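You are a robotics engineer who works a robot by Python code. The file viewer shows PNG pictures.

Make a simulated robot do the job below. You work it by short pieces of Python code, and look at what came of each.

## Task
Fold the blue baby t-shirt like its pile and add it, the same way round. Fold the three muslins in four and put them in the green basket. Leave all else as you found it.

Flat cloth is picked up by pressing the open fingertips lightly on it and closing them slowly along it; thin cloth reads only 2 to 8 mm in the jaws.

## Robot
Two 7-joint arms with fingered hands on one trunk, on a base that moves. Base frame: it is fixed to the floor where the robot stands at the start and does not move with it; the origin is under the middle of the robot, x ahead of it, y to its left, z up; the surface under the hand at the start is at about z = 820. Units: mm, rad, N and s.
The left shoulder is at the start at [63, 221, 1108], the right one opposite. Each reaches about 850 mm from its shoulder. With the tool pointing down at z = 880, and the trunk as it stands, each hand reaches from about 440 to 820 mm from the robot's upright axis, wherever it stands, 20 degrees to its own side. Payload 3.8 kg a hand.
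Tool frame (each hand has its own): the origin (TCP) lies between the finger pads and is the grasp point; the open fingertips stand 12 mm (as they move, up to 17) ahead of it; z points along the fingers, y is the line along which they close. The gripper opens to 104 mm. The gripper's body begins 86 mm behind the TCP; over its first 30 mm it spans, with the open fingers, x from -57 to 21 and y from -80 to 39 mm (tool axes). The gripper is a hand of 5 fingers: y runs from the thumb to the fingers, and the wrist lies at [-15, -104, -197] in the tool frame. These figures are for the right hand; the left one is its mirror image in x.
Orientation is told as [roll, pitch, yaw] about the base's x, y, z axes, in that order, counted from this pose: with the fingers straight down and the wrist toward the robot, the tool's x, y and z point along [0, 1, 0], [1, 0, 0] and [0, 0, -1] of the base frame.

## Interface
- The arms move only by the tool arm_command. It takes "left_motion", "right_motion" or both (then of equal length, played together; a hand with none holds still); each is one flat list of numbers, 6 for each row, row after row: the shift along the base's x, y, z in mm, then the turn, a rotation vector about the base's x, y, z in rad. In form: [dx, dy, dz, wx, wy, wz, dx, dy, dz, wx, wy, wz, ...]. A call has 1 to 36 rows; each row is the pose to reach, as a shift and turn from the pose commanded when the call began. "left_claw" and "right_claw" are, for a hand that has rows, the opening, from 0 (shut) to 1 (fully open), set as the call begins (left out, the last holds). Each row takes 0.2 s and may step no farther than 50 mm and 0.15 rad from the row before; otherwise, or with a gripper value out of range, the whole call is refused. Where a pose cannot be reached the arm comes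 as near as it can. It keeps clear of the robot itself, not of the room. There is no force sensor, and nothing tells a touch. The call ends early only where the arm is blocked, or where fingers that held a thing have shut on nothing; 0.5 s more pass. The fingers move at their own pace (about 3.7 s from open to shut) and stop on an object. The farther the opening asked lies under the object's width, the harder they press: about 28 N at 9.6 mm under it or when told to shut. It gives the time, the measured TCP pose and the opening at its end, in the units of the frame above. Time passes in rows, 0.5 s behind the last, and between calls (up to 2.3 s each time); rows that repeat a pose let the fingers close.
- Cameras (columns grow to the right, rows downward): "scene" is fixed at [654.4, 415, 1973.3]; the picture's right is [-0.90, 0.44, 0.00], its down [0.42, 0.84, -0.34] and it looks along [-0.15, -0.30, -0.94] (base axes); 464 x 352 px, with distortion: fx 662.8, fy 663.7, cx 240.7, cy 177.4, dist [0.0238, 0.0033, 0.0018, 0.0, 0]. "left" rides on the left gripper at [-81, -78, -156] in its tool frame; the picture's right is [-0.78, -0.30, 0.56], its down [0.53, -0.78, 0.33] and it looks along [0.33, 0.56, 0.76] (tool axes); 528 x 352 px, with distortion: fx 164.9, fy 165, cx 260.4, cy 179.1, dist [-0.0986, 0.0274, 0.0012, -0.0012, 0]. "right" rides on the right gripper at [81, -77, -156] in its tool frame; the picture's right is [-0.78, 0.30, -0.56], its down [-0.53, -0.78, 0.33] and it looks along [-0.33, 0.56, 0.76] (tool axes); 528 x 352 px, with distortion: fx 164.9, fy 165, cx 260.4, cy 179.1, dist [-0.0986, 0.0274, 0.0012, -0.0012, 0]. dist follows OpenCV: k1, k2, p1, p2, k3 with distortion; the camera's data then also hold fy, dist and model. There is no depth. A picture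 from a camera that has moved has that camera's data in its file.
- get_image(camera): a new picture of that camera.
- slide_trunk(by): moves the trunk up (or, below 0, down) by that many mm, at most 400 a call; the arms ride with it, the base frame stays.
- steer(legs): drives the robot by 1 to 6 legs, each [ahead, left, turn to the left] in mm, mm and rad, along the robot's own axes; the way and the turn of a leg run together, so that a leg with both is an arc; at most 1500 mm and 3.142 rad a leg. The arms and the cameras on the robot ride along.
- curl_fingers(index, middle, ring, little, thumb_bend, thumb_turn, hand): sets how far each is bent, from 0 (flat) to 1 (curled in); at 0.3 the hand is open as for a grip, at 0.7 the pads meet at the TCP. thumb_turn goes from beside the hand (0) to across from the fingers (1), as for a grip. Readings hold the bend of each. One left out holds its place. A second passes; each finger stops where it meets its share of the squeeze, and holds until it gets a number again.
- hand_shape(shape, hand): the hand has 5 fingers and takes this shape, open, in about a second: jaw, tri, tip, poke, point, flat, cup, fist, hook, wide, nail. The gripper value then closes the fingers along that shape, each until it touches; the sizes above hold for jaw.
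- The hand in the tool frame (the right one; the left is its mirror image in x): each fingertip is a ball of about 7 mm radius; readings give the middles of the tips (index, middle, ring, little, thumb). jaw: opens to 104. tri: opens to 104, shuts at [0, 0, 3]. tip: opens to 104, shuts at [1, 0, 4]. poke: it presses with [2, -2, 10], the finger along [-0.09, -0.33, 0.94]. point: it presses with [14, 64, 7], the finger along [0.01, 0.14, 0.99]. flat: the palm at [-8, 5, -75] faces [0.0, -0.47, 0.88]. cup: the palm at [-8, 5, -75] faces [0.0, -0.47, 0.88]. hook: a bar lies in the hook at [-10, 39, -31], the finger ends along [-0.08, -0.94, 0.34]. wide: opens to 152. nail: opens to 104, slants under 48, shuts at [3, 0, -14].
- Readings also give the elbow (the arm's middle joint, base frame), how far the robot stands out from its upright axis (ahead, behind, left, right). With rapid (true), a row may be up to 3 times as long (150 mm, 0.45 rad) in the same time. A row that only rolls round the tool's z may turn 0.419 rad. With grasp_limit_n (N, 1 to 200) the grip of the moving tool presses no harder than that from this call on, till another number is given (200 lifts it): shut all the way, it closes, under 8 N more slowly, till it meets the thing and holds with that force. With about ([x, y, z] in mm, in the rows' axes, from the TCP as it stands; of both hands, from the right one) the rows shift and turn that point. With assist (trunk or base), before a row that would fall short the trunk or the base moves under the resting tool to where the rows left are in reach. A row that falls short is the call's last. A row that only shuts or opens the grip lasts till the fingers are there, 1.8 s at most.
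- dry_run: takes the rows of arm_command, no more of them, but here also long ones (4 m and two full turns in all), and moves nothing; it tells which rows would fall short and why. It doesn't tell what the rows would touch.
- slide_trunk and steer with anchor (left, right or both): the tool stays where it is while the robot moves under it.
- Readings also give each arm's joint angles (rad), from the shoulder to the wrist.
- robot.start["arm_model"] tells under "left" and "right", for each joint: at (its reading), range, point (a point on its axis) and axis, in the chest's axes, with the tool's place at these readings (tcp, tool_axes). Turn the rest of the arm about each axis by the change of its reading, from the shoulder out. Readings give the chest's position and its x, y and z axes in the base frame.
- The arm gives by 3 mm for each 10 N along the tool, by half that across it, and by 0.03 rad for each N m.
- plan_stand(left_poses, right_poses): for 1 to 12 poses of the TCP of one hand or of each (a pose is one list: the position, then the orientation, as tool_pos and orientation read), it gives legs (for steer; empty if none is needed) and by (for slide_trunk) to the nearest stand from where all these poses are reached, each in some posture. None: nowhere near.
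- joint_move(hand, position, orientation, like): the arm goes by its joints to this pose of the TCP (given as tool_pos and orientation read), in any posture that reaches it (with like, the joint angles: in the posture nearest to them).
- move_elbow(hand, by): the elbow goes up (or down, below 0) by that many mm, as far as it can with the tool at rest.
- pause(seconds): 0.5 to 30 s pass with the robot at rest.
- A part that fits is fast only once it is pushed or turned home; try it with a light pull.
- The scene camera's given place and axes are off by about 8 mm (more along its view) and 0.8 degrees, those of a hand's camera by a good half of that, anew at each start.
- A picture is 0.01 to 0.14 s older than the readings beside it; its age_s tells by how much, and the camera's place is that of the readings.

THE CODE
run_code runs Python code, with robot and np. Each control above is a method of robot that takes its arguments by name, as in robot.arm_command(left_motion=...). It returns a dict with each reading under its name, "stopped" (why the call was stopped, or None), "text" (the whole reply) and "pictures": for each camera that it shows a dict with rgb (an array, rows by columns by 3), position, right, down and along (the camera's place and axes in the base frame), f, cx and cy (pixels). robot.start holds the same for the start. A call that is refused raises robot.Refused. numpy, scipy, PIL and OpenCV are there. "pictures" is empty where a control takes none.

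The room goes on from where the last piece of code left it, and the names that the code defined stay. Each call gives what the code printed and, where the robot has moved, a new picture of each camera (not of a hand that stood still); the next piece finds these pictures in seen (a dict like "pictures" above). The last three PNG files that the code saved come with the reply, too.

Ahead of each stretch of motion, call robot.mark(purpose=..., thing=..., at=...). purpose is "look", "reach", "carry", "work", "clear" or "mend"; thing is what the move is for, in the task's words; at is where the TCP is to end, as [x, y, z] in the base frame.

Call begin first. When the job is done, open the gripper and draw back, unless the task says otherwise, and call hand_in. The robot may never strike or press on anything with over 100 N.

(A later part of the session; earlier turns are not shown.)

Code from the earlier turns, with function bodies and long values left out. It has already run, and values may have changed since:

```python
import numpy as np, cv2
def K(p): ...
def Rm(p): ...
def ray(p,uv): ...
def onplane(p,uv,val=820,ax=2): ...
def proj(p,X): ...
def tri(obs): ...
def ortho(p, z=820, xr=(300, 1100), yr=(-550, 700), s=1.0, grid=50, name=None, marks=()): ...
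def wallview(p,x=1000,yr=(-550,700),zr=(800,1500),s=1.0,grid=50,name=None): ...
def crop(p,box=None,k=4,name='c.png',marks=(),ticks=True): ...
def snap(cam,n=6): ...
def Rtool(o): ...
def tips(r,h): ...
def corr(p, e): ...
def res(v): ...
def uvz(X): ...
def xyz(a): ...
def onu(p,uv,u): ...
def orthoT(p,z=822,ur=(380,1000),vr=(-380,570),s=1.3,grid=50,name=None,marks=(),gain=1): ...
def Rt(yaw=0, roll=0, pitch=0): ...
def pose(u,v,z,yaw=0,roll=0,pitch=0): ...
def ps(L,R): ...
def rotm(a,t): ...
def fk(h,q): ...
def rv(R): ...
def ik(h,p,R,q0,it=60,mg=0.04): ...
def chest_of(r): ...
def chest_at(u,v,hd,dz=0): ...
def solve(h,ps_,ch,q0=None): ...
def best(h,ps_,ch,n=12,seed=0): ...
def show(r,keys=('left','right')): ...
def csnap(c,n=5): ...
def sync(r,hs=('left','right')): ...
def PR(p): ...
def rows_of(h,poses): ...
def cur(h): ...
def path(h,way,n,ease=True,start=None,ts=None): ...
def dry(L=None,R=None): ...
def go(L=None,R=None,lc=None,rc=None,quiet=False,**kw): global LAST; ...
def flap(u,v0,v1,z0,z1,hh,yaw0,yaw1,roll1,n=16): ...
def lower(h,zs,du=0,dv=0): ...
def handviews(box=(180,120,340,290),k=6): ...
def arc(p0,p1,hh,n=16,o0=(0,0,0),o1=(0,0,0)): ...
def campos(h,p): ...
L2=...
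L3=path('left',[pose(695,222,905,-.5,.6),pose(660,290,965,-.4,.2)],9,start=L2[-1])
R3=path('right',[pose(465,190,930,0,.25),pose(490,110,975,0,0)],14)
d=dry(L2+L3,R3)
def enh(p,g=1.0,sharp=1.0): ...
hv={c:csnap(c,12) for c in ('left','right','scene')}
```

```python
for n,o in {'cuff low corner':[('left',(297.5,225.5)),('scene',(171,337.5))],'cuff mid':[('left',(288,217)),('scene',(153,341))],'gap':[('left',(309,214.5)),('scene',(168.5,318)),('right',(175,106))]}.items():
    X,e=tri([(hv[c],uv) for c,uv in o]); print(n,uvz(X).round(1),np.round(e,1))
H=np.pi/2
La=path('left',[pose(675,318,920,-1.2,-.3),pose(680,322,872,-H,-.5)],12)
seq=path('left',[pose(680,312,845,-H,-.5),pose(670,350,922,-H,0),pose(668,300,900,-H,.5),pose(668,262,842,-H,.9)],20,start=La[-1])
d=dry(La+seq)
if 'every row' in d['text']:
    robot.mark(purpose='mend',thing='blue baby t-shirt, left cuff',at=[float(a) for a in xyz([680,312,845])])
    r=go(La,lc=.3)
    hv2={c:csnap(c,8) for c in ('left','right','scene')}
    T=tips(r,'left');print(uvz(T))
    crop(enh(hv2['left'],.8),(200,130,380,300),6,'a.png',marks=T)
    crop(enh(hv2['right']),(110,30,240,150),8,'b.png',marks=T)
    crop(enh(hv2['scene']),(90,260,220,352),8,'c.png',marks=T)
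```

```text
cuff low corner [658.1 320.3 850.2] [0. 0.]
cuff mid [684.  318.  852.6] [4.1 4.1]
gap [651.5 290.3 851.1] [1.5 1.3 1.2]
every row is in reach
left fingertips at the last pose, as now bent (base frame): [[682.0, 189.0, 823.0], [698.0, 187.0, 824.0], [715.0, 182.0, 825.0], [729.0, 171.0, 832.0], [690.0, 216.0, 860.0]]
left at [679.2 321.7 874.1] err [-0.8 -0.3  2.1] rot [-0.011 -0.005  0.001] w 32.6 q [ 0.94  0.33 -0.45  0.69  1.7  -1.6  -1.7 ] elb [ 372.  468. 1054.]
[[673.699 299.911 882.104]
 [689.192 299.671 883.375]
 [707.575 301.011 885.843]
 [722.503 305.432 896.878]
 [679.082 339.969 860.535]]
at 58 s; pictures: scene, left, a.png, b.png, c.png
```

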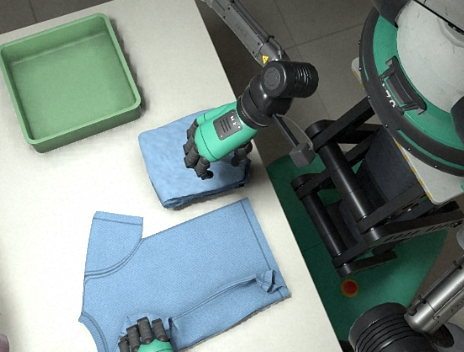

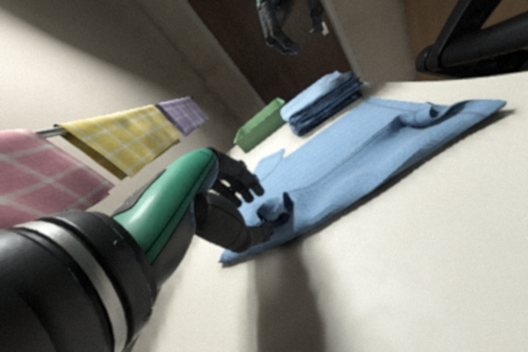

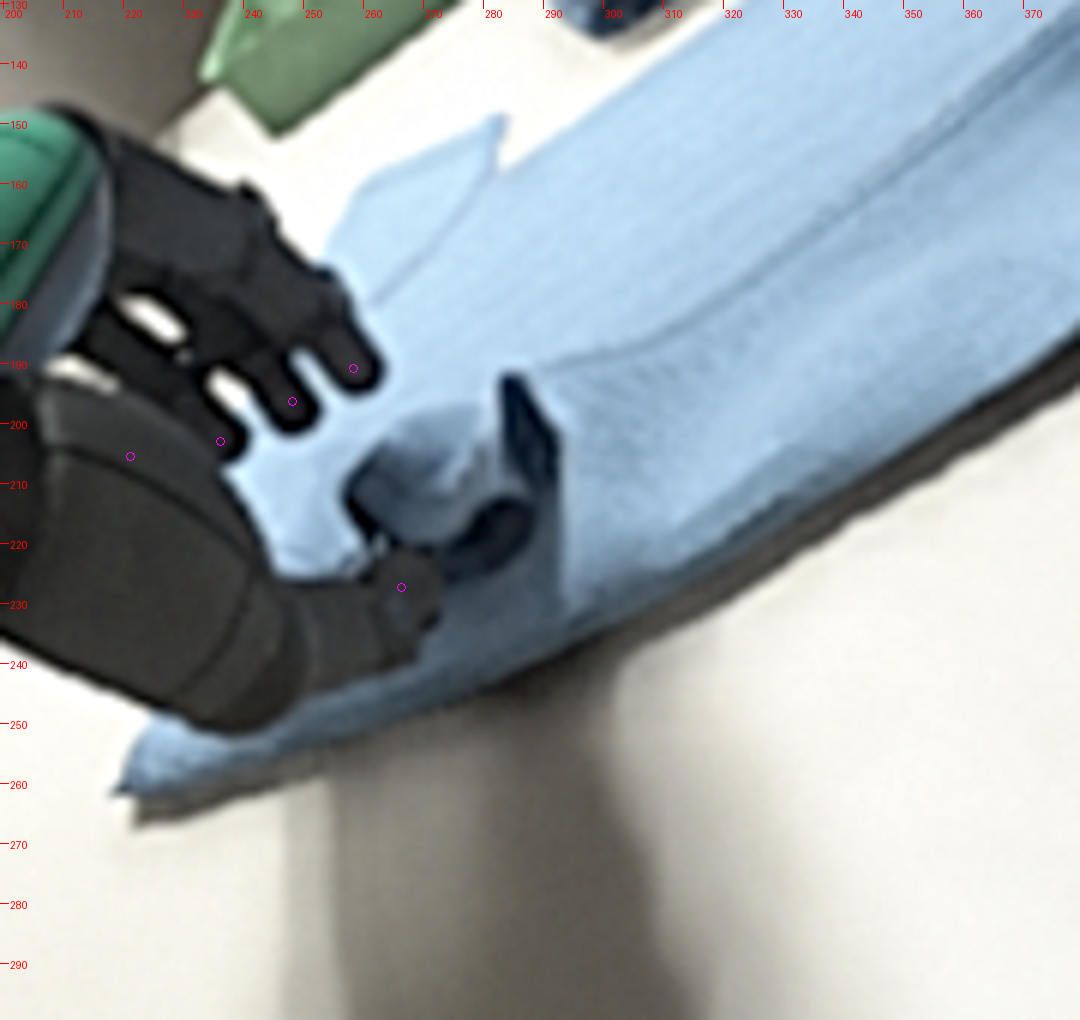

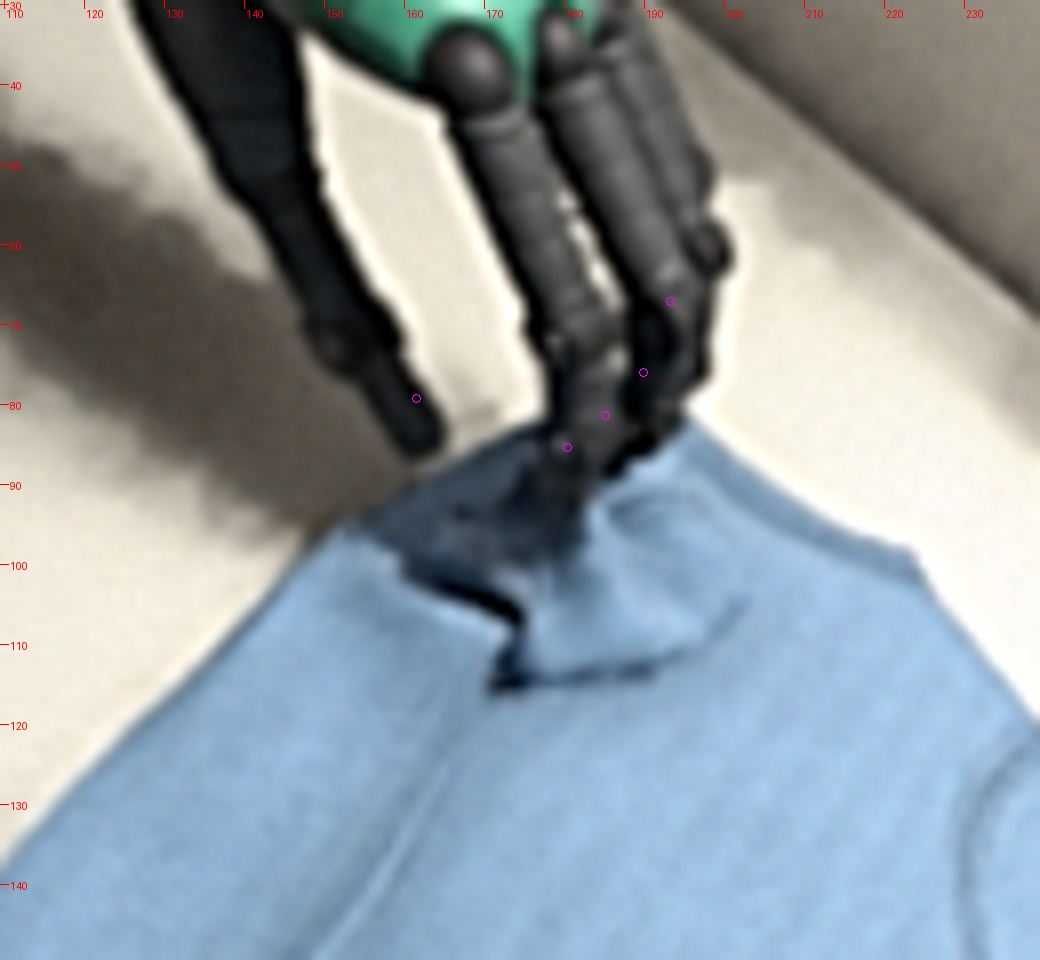

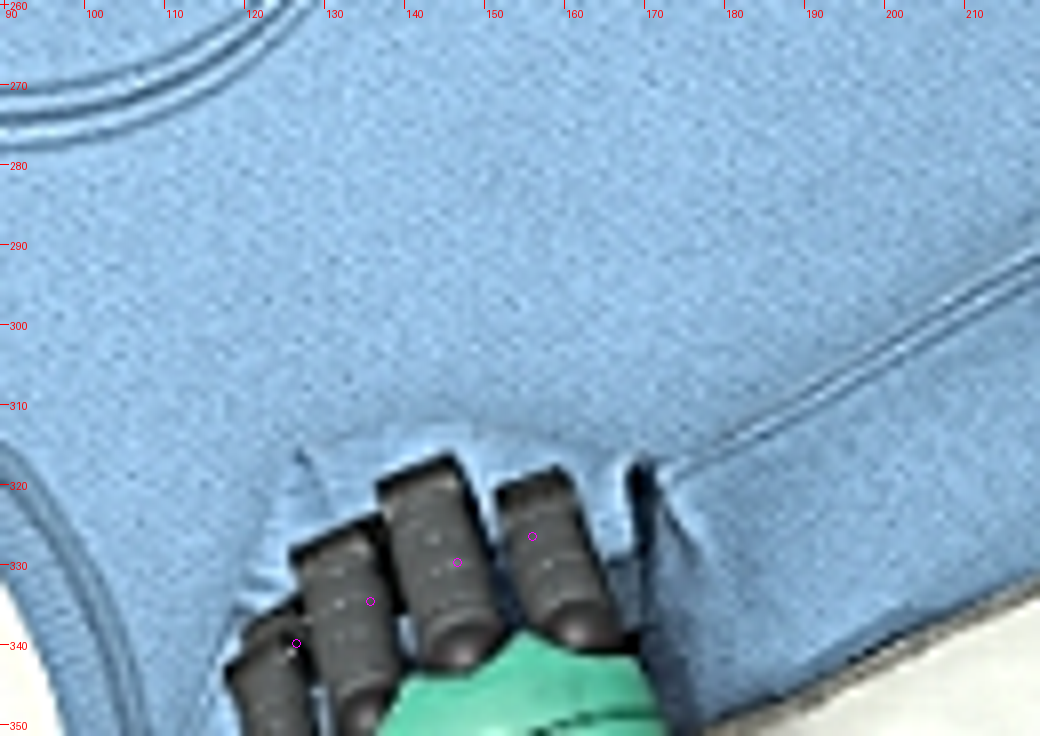

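```python
for n,o in {'cuff low corner':[(hv2['left'],(284,212)),(hv['left'],(297.5,225.5)),(hv['scene'],(171,337.5))],
'valley':[(hv2['left'],(271,220)),(hv['scene'],(160,341.5))],'crest':[(hv2['left'],(256.5,211)),(hv['scene'],(151,338))],
'gap':[(hv2['left'],(284,191.5)),(hv['scene'],(168.5,317)),(hv['left'],(309,214.5))],
'crease at fold':[(hv2['left'],(294,231)),(hv['left'],(301,238))],
'hem fold corner':[(hv2['left'],(505,101)),(hv2['scene'],(291,296))]}.items():
    X,e=tri(o); print(n,uvz(X).round(1),np.round(e,1))
crop(enh(hv2['left']),(370,80,520,170),8,'a.png')
crop(enh(hv2['scene']),(225,255,305,327),12,'b.png')
```

```text
cuff low corner [658.7 320.4 850.8] [1.3 0.8 0.5]
valley [678.1 320.7 851. ] [1.3 1.3]
crest [688.4 312.1 867. ] [0.6 0.6]
gap [651.6 289.6 855.5] [1.5 1.4 1.3]
crease at fold [652.2 340.4 835.7] [6.4 6.4]
hem fold corner [447.6 323.4 836.7] [3. 3.]
at 58 s; pictures: a.png, b.png
```

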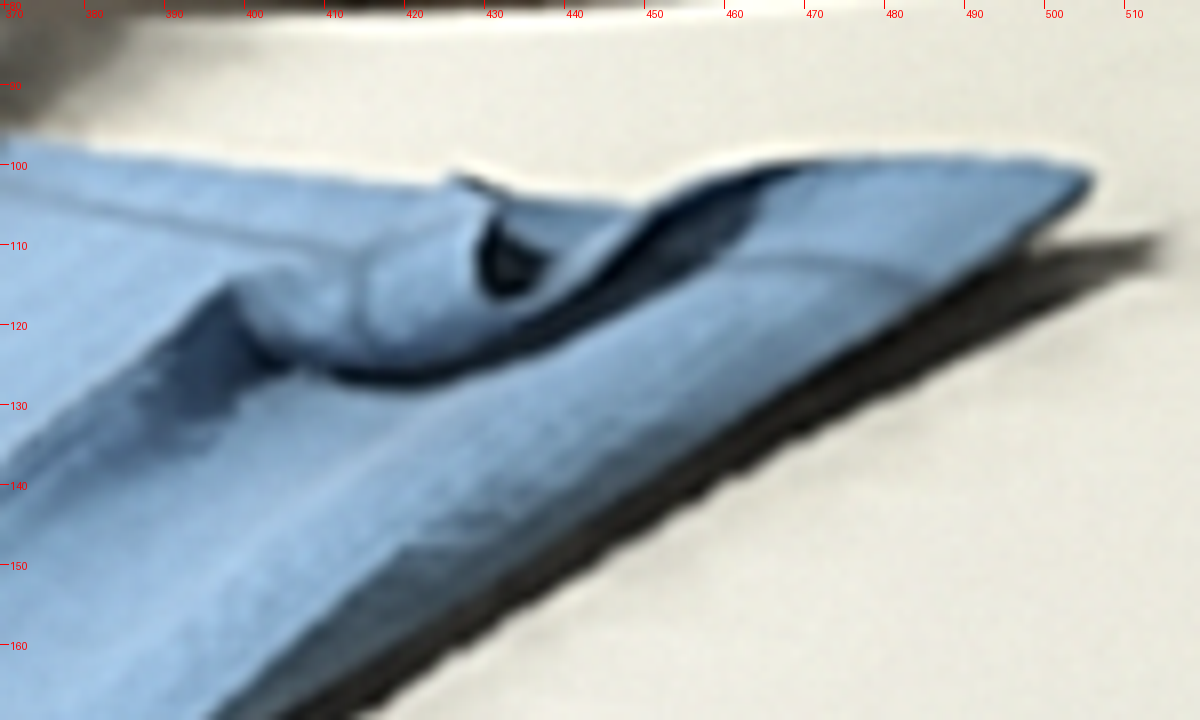

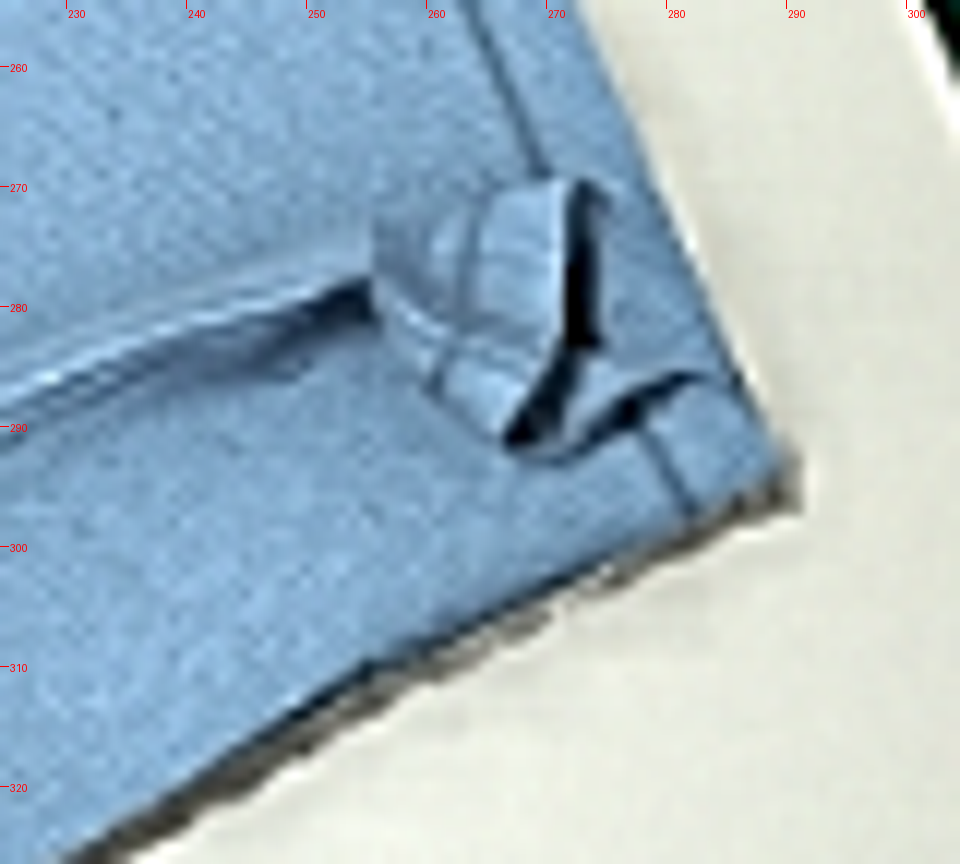

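```python
La=[pose(681,322,865,-H,-.5),pose(682,319,858,-H,-.5),pose(683,313,855,-H,-.5),pose(683,308,855,-H,-.5)]
r=go(La)
Lb=[pose(683,308-i*.5,855-i*.6,-H,-.5) for i in range(1,8)]
r=go(Lb,lc=0)
hv2={c:csnap(c,8) for c in ('left','right')}
T=tips(r,'left');print(uvz(T))
crop(enh(hv2['left'],.8),(200,130,380,300),6,'a.png')
crop(enh(hv2['right']),(110,30,240,150),8,'b.png')
```

```text
left at [682.5 308.1 857.2] err [-0.5  0.1  2.2] rot [-0.004 -0.004  0.002] w 32.6 q [ 0.96  0.28 -0.46  0.6   1.67 -1.57 -1.75] elb [ 379.  456. 1056.]
left at [682.5 304.9 853. ] err [-0.5  0.4  2.2] rot [-0.007 -0.006  0.005] w 0.0 q [ 0.96  0.27 -0.46  0.59  1.67 -1.57 -1.76] elb [ 379.  453. 1055.]
[[675.498 304.623 849.655]
 [696.744 296.944 848.727]
 [710.073 305.479 853.15 ]
 [725.683 309.053 864.915]
 [684.492 302.501 852.398]]
at 62 s; pictures: scene, left, a.png, b.png
```

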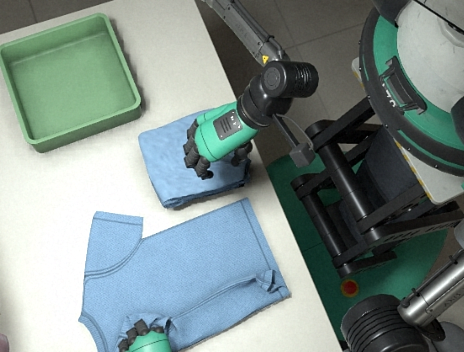

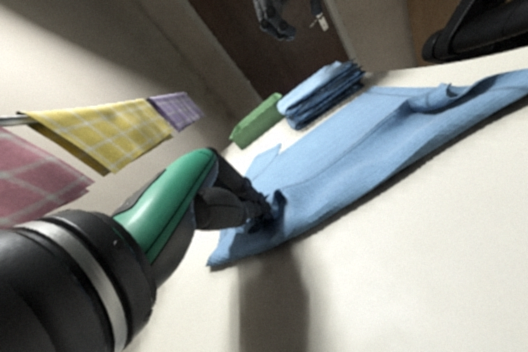

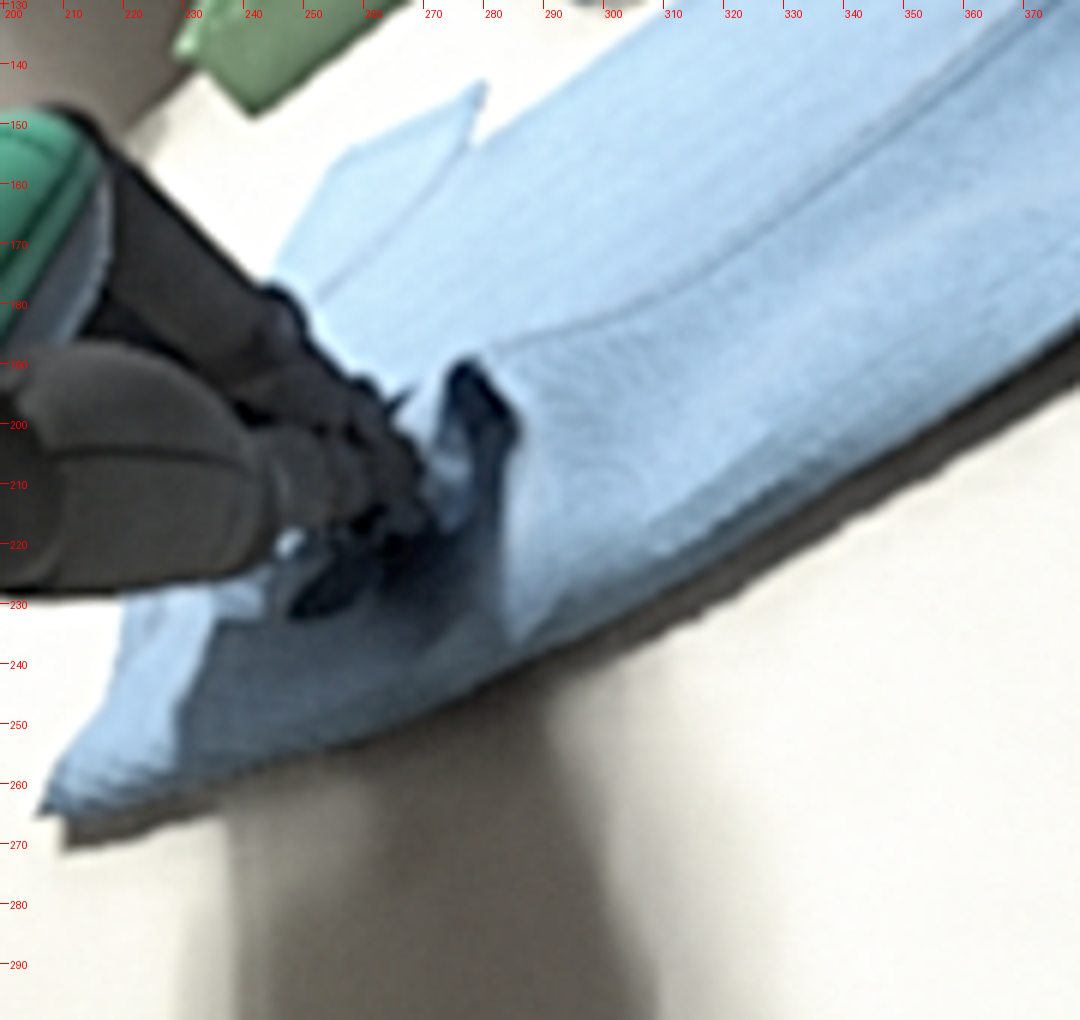

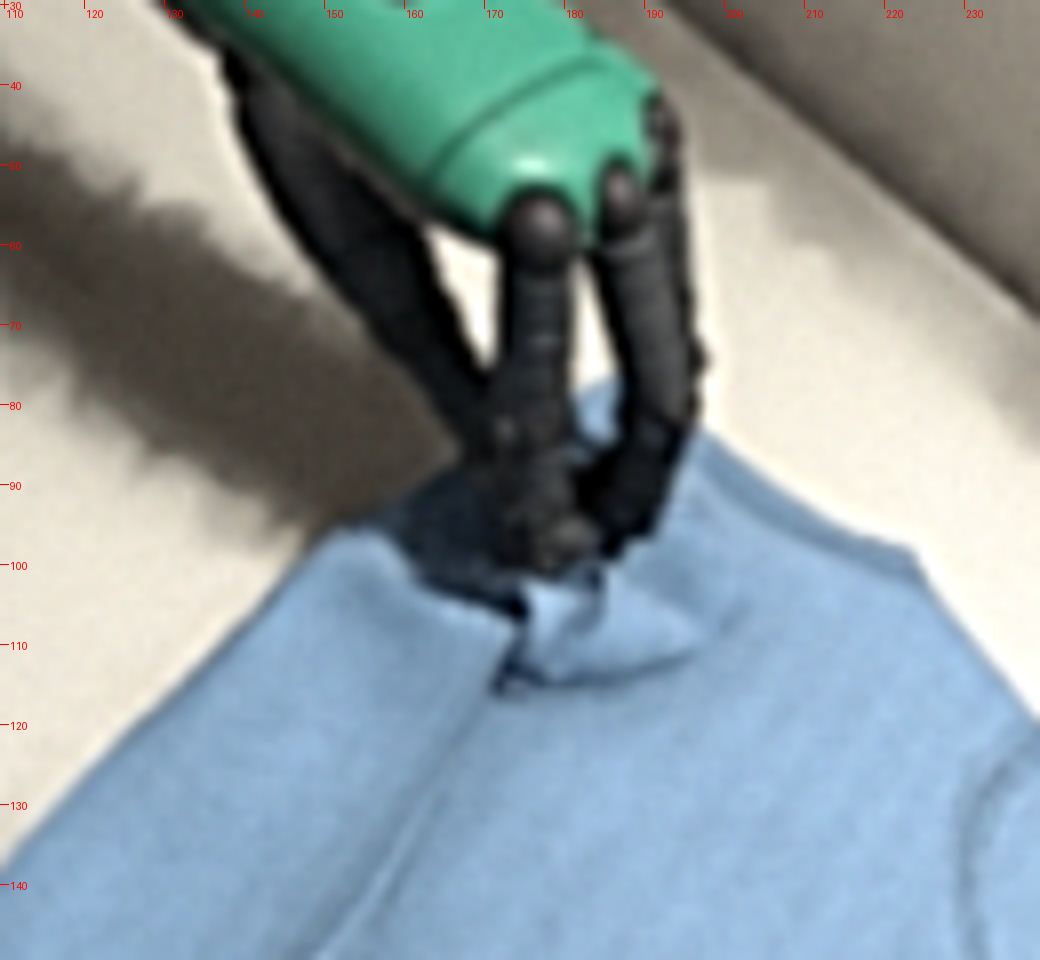

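```python
print(r['left_fingertips'])
La=path('left',[pose(683,325,892,-H,-.35),pose(684,352,930,-H,-.1)],8)
r=go(La)
hv2={c:csnap(c,8) for c in ('left','right')}
print(r['left_fingertips'])
crop(enh(hv2['left'],.8),(200,130,380,300),6,'a.png')
crop(enh(hv2['right']),(55,10,245,210),5,'b.png')
```

```text
[[-7.0, -1.4, 3.0], [14.2, 4.9, 7.7], [27.6, -0.4, -0.2], [43.3, 2.2, -12.1], [2.0, 1.8, 1.7]]
left at [683.4 352.3 932.2] err [-0.6  0.3  2.2] rot [-0.003 -0.002  0.003] w 0.0 q [ 1.01  0.44 -0.57  1.04  1.46 -1.63 -1.35] elb [ 372.  496. 1075.]
[[-7.0, -1.4, 3.0], [15.3, 6.3, 7.0], [27.6, -0.4, -0.2], [43.3, 2.2, -12.1], [2.5, 3.6, 2.3]]
at 65 s; pictures: scene, left, a.png, b.png
```

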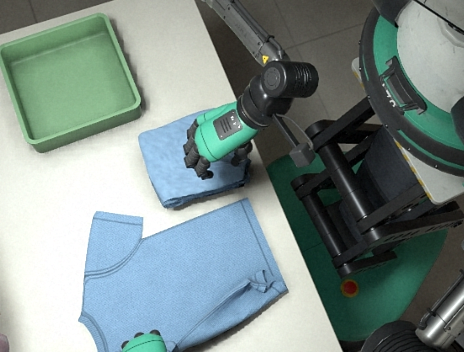

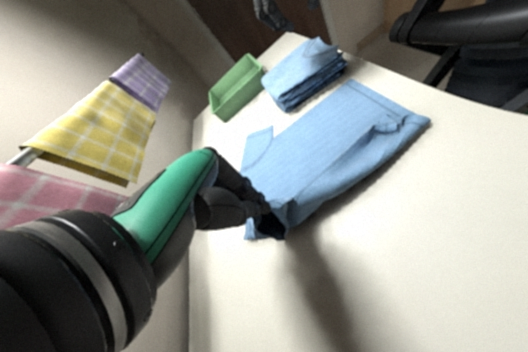

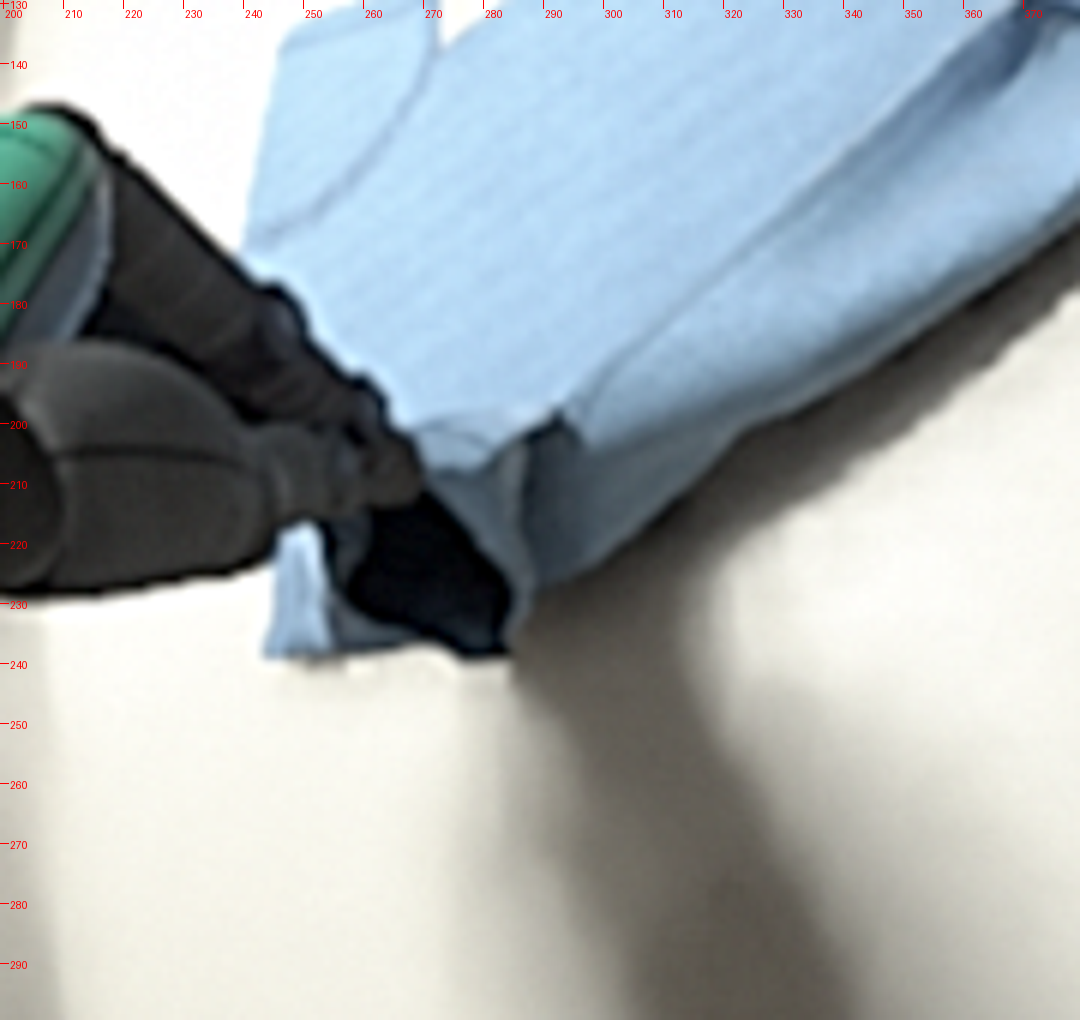

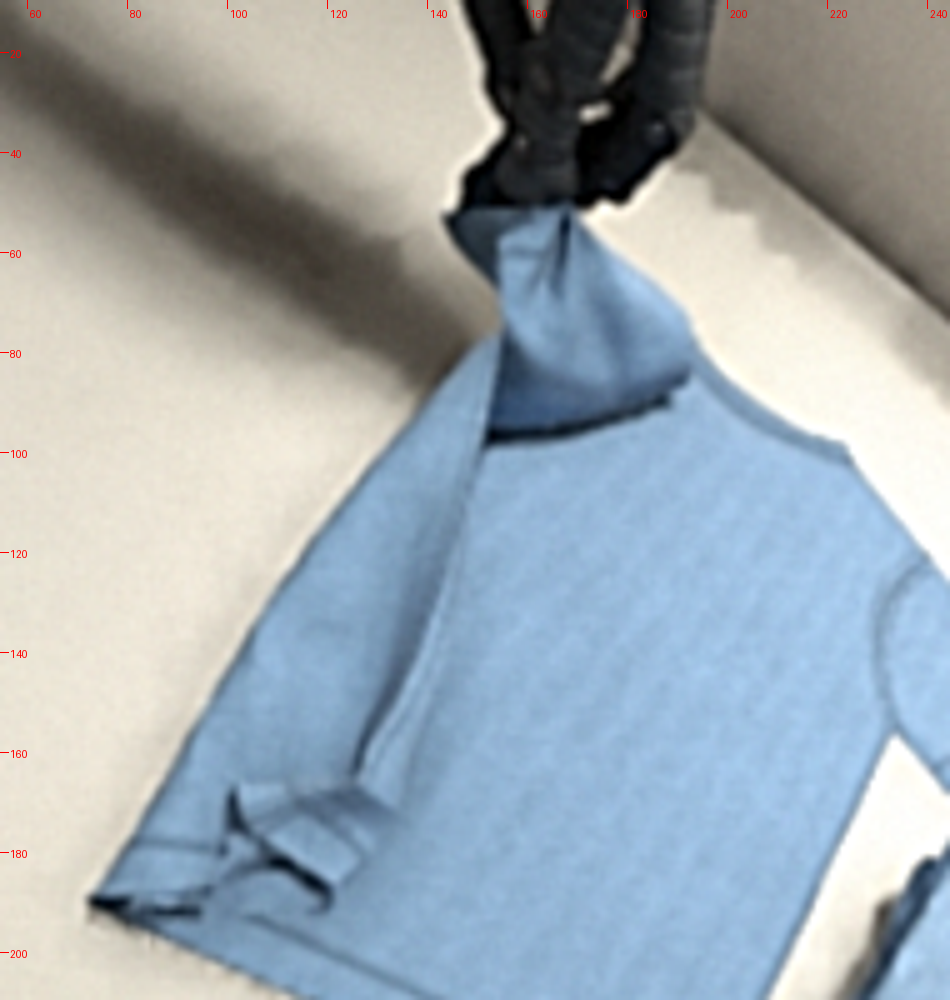

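```python
hv2={c:csnap(c,12) for c in ('left','right','scene')}
crop(enh(hv2['left']),(360,95,440,155),12,'a.png')
crop(enh(hv2['right']),(65,145,145,205),12,'b.png')
crop(enh(hv2['scene']),(225,255,305,315),12,'c.png')
```

```text
at 65 s; pictures: a.png, b.png, c.png
```

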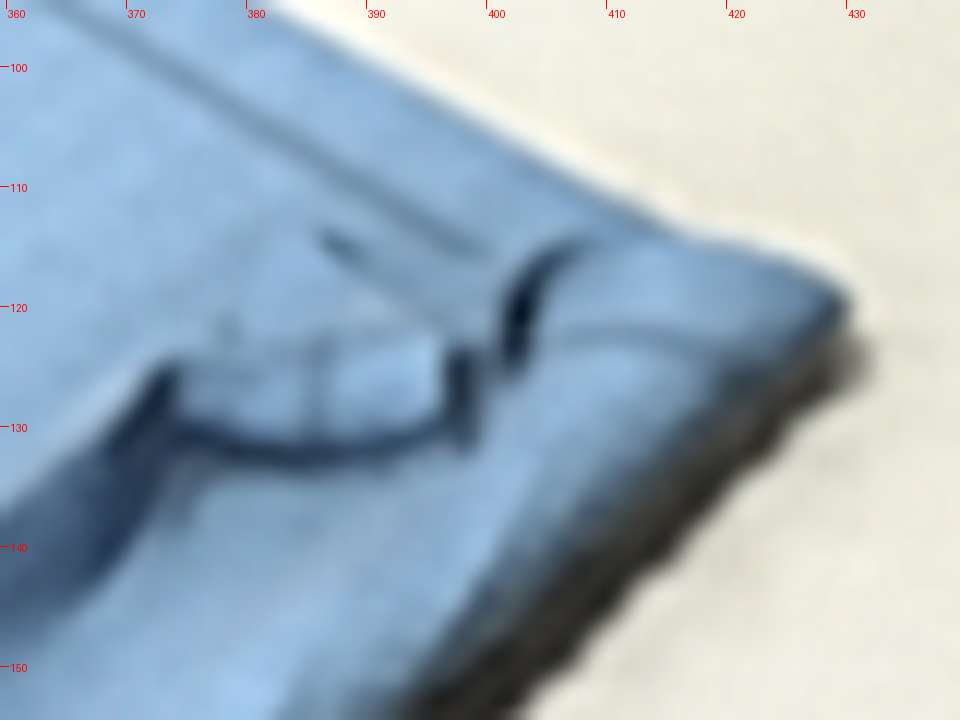

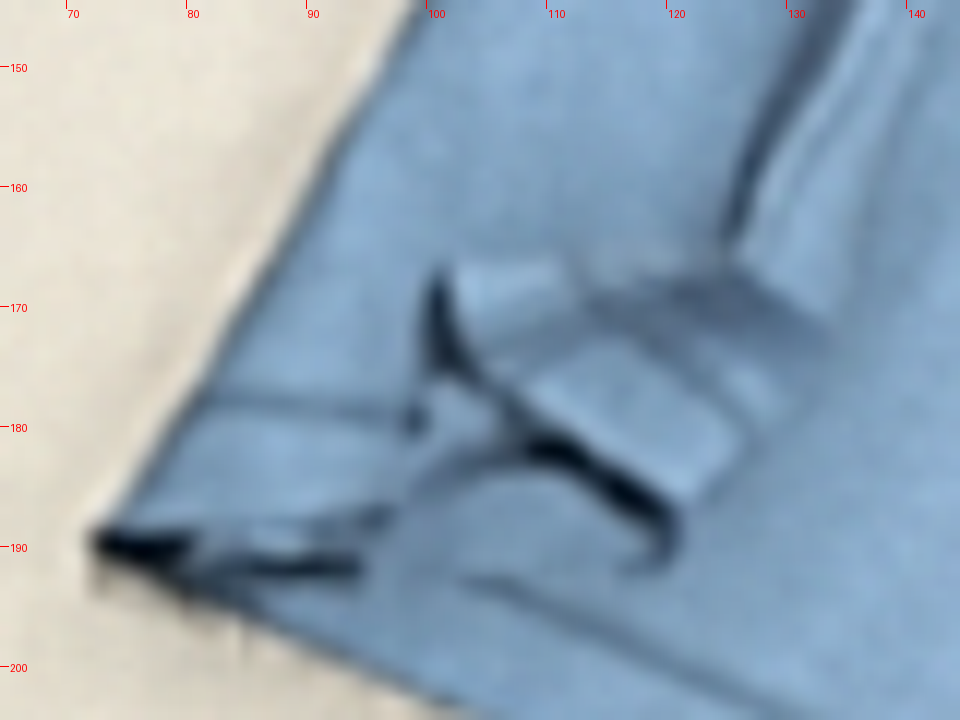

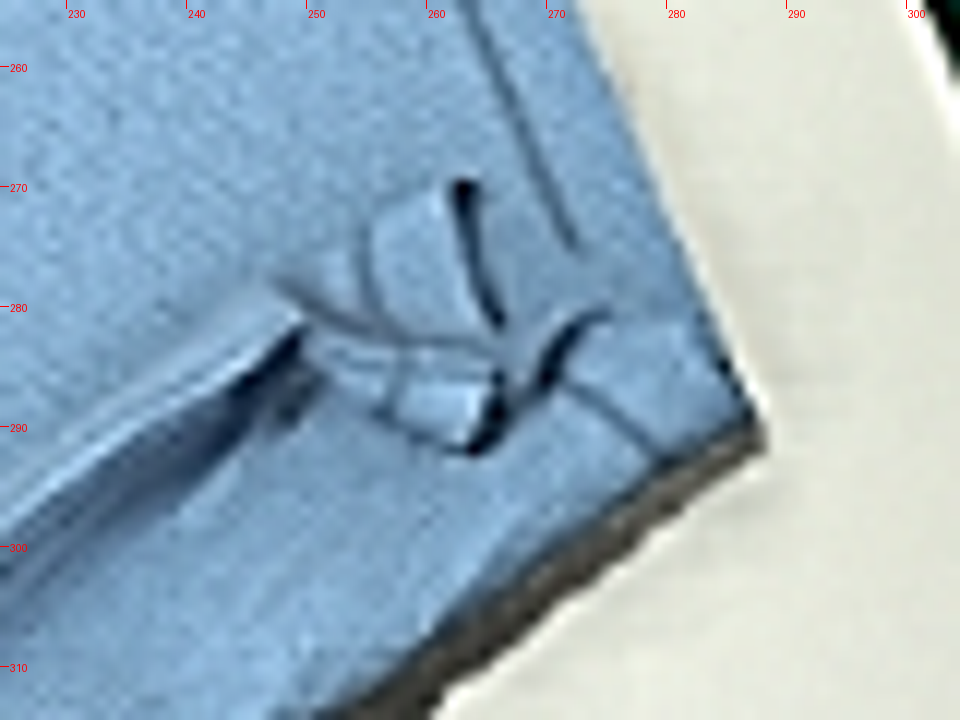

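```python
for n,o in {'corner':[('left',(396,130)),('right',(102,166.5)),('scene',(263,291.5))],
'hem at seam':[('left',(396.5,123)),('right',(103.5,175)),('scene',(265.5,284.5))],
'zbend':[('left',(386,114)),('right',(121,187)),('scene',(262.5,269))],
'side kink':[('left',(374,125)),('right',(125.5,165.5)),('scene',(250,281))],
'fold corner':[('left',(430,119)),('right',(72,189.5)),('scene',(288,290))]}.items():
    X,e=tri([(hv2[c],uv) for c,uv in o]); print(n,uvz(X).round(1),np.round(e,1))
for yaw in (1.57,1.2):
    Ra=path('right',[pose(480,250,920,.8,-.2),pose(482,300,868,yaw,-.45),pose(482,296,846,yaw,-.45),pose(460,385,850,yaw,-.45),pose(455,345,880,yaw,0),pose(452,300,842,yaw,.5)],30)
    dry(None,Ra)
```

```text
corner [487.1 302.8 840.5] [0.9 1.8 0.9]
hem at seam [478.3 293.2 839.7] [1.4 2.6 1.3]
zbend [474.2 266.1 836.1] [1.6 1.9 1.1]
side kink [502.8 279.1 846.4] [1.3 1.5 0.5]
fold corner [445.  311.8 830.5] [2.3 1.7 1.7]
every row is in reach
right fingertips at the last pose, as now bent (base frame): [[473.0, 280.0, 851.0], [490.0, 278.0, 851.0], [506.0, 275.0, 854.0], [521.0, 269.0, 867.0], [475.0, 238.0, 829.0]]
every row is in reach
right fingertips at the last pose, as now bent (base frame): [[482.0, 279.0, 851.0], [497.0, 273.0, 848.0], [511.0, 265.0, 848.0], [526.0, 253.0, 859.0], [467.0, 240.0, 830.0]]
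at 65 s; pictures: scene
```

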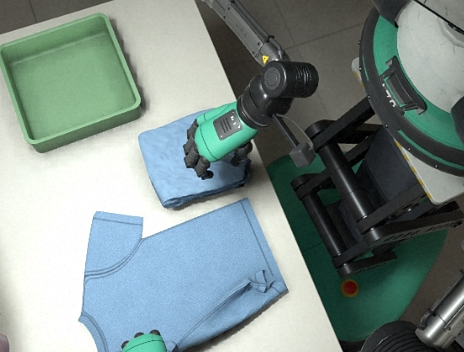

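```python
robot.mark(purpose='mend',thing='blue baby t-shirt, left side edge near the hem',at=[float(a) for a in xyz([508,283,843])])
Ra=path('right',[pose(500,235,930,1.1,0),pose(508,283,868,1.65,0)],18)
d=dry(None,Ra)
if 'every row' in d['text']:
    r=go(None,Ra,rc=.25)
    hv3={c:csnap(c,8) for c in ('left','right')}
    T=tips(r,'right');print(uvz(T))
    M=np.r_[T,xyz([[502.8,279.1,846.4],[487.1,302.8,840.5]])]
    crop(enh(hv3['left']),(300,40,450,190),7,'a.png',marks=M)
    crop(enh(hv3['right'],.8),(170,130,340,290),6,'b.png',marks=M)
```

```text
every row is in reach
right fingertips at the last pose, as now bent (base frame): [[526.0, 258.0, 865.0], [543.0, 258.0, 865.0], [559.0, 258.0, 868.0], [575.0, 260.0, 882.0], [531.0, 211.0, 866.0]]
right at [507.  283.4 869.2] err [-1.   0.4  1.2] rot [-0.002 -0.005  0.004] w 27.6 q [ 1.23  0.4  -1.54  1.72  1.35 -0.87 -0.31] elb [ 453. -138. 1103.]
[[498.994 302.769 864.428]
 [516.441 304.124 864.616]
 [532.785 305.196 869.498]
 [547.807 309.585 882.469]
 [509.423 263.003 866.945]]
at 69 s; pictures: scene, right, a.png, b.png
```

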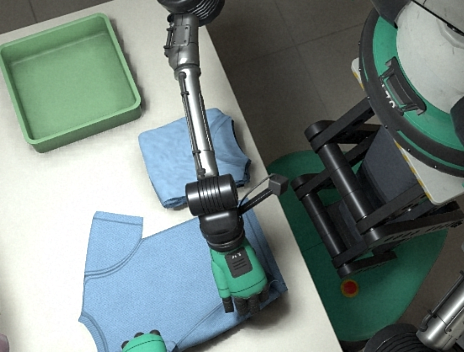

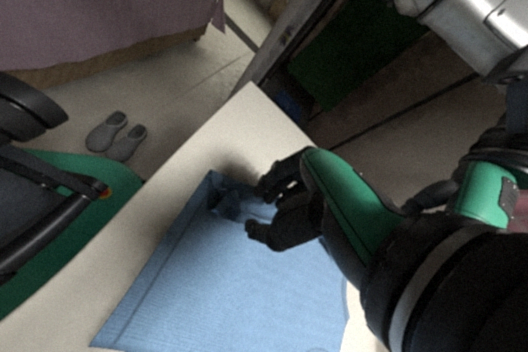

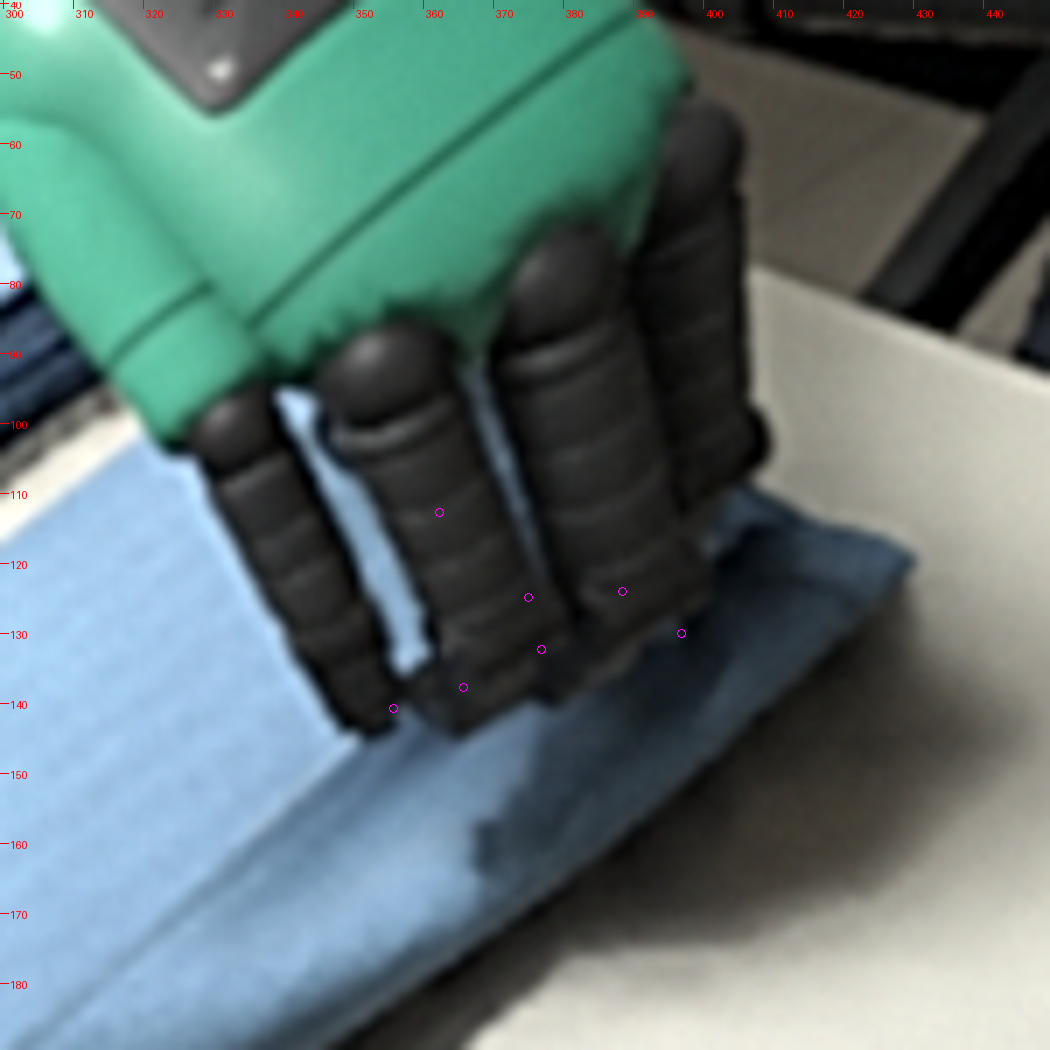

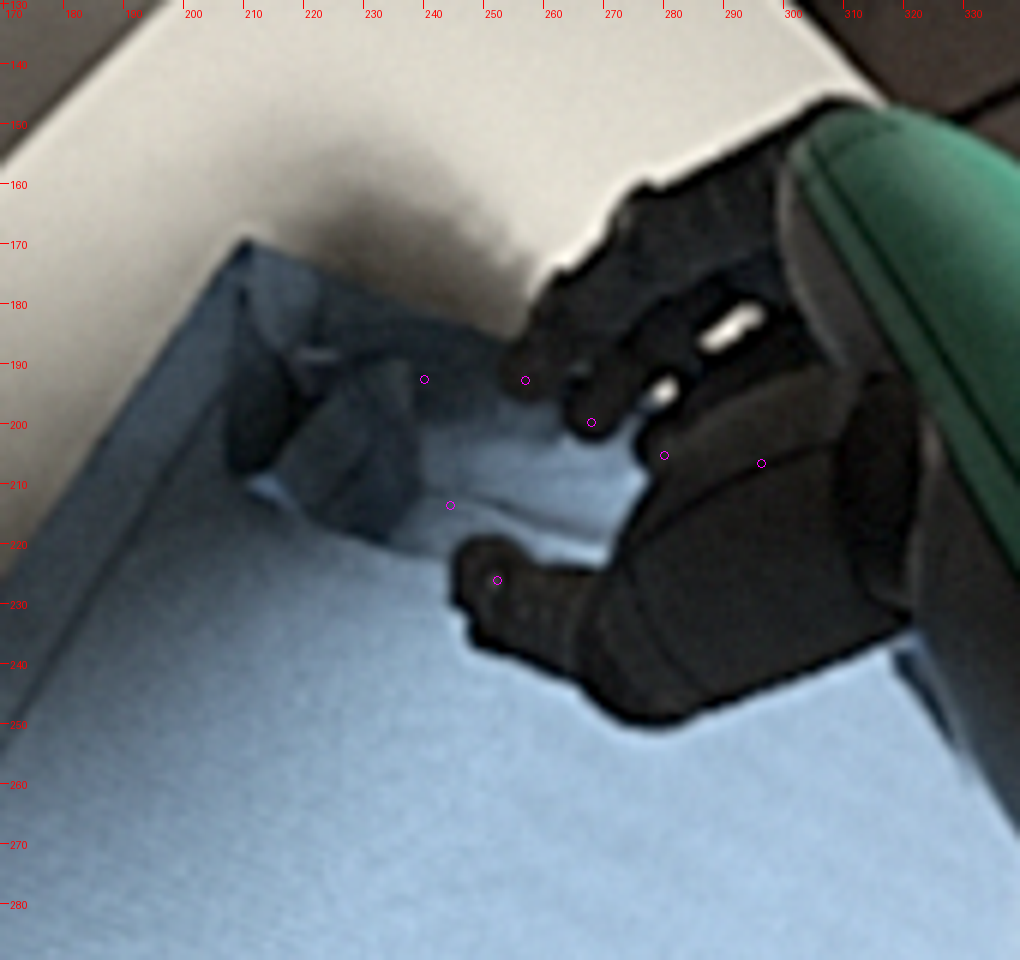

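```python
r=go(None,[pose(507,282,856,1.65,0),pose(506,281,845,1.65,0),pose(506,281,837,1.65,0)])
r=go(None,[cur('right')]*6,rc=0)
print(r['right_fingertips'])
# lift both outward so that the shoulder and the hem lie down again outside the old fold line
La=path('left',[pose(682,385,925,-H,-.2),pose(680,420,895,-H,-.35)],9)
Ra=path('right',[pose(502,312,868,1.62,-.1),pose(500,345,880,1.6,-.2),pose(498,372,866,1.57,-.3)],9)
r=go(La[:5],Ra[:5])
hv3={c:csnap(c,8) for c in ('left','right')}
crop(enh(hv3['left']),(190,40,450,290),4,'a.png')
crop(enh(hv3['right'],.8),(150,110,360,310),5,'b.png')
```

```text
right at [505.3 280.9 838.1] err [-0.7 -0.1  1.1] rot [-0.002 -0.003  0.003] w 27.6 q [ 1.19  0.39 -1.58  1.68  1.33 -0.82 -0.34] elb [ 447. -136. 1093.]
right at [505.3 280.9 838.5] err [-0.7 -0.1  1.5] rot [-0.002 -0.005  0.003] w 0.0 q [ 1.19  0.39 -1.58  1.68  1.33 -0.82 -0.34] elb [ 447. -136. 1093.]
[[6.8, 4.3, 5.2], [-12.9, 1.9, 4.2], [-26.8, -1.1, 0.3], [-43.2, 0.8, -12.0], [-0.8, -7.3, 2.9]]
left at [681.4 395.4 922.2] err [-0.   0.2  1.7] rot [-0.003 -0.005  0.003] w 0.0 q [ 1.02  0.48 -0.52  0.87  1.58 -1.67 -1.53] elb [ 368.  508. 1081.]
right at [500.3 329.6 877.9] err [-0.5 -0.2  1.3] rot [ 0.006 -0.003  0.002] w 0.0 q [ 1.3   0.16 -1.57  1.56  1.3  -1.02 -0.14] elb [ 465.  -68. 1118.]
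at 84 s; pictures: scene, right, left, a.png, b.png
```

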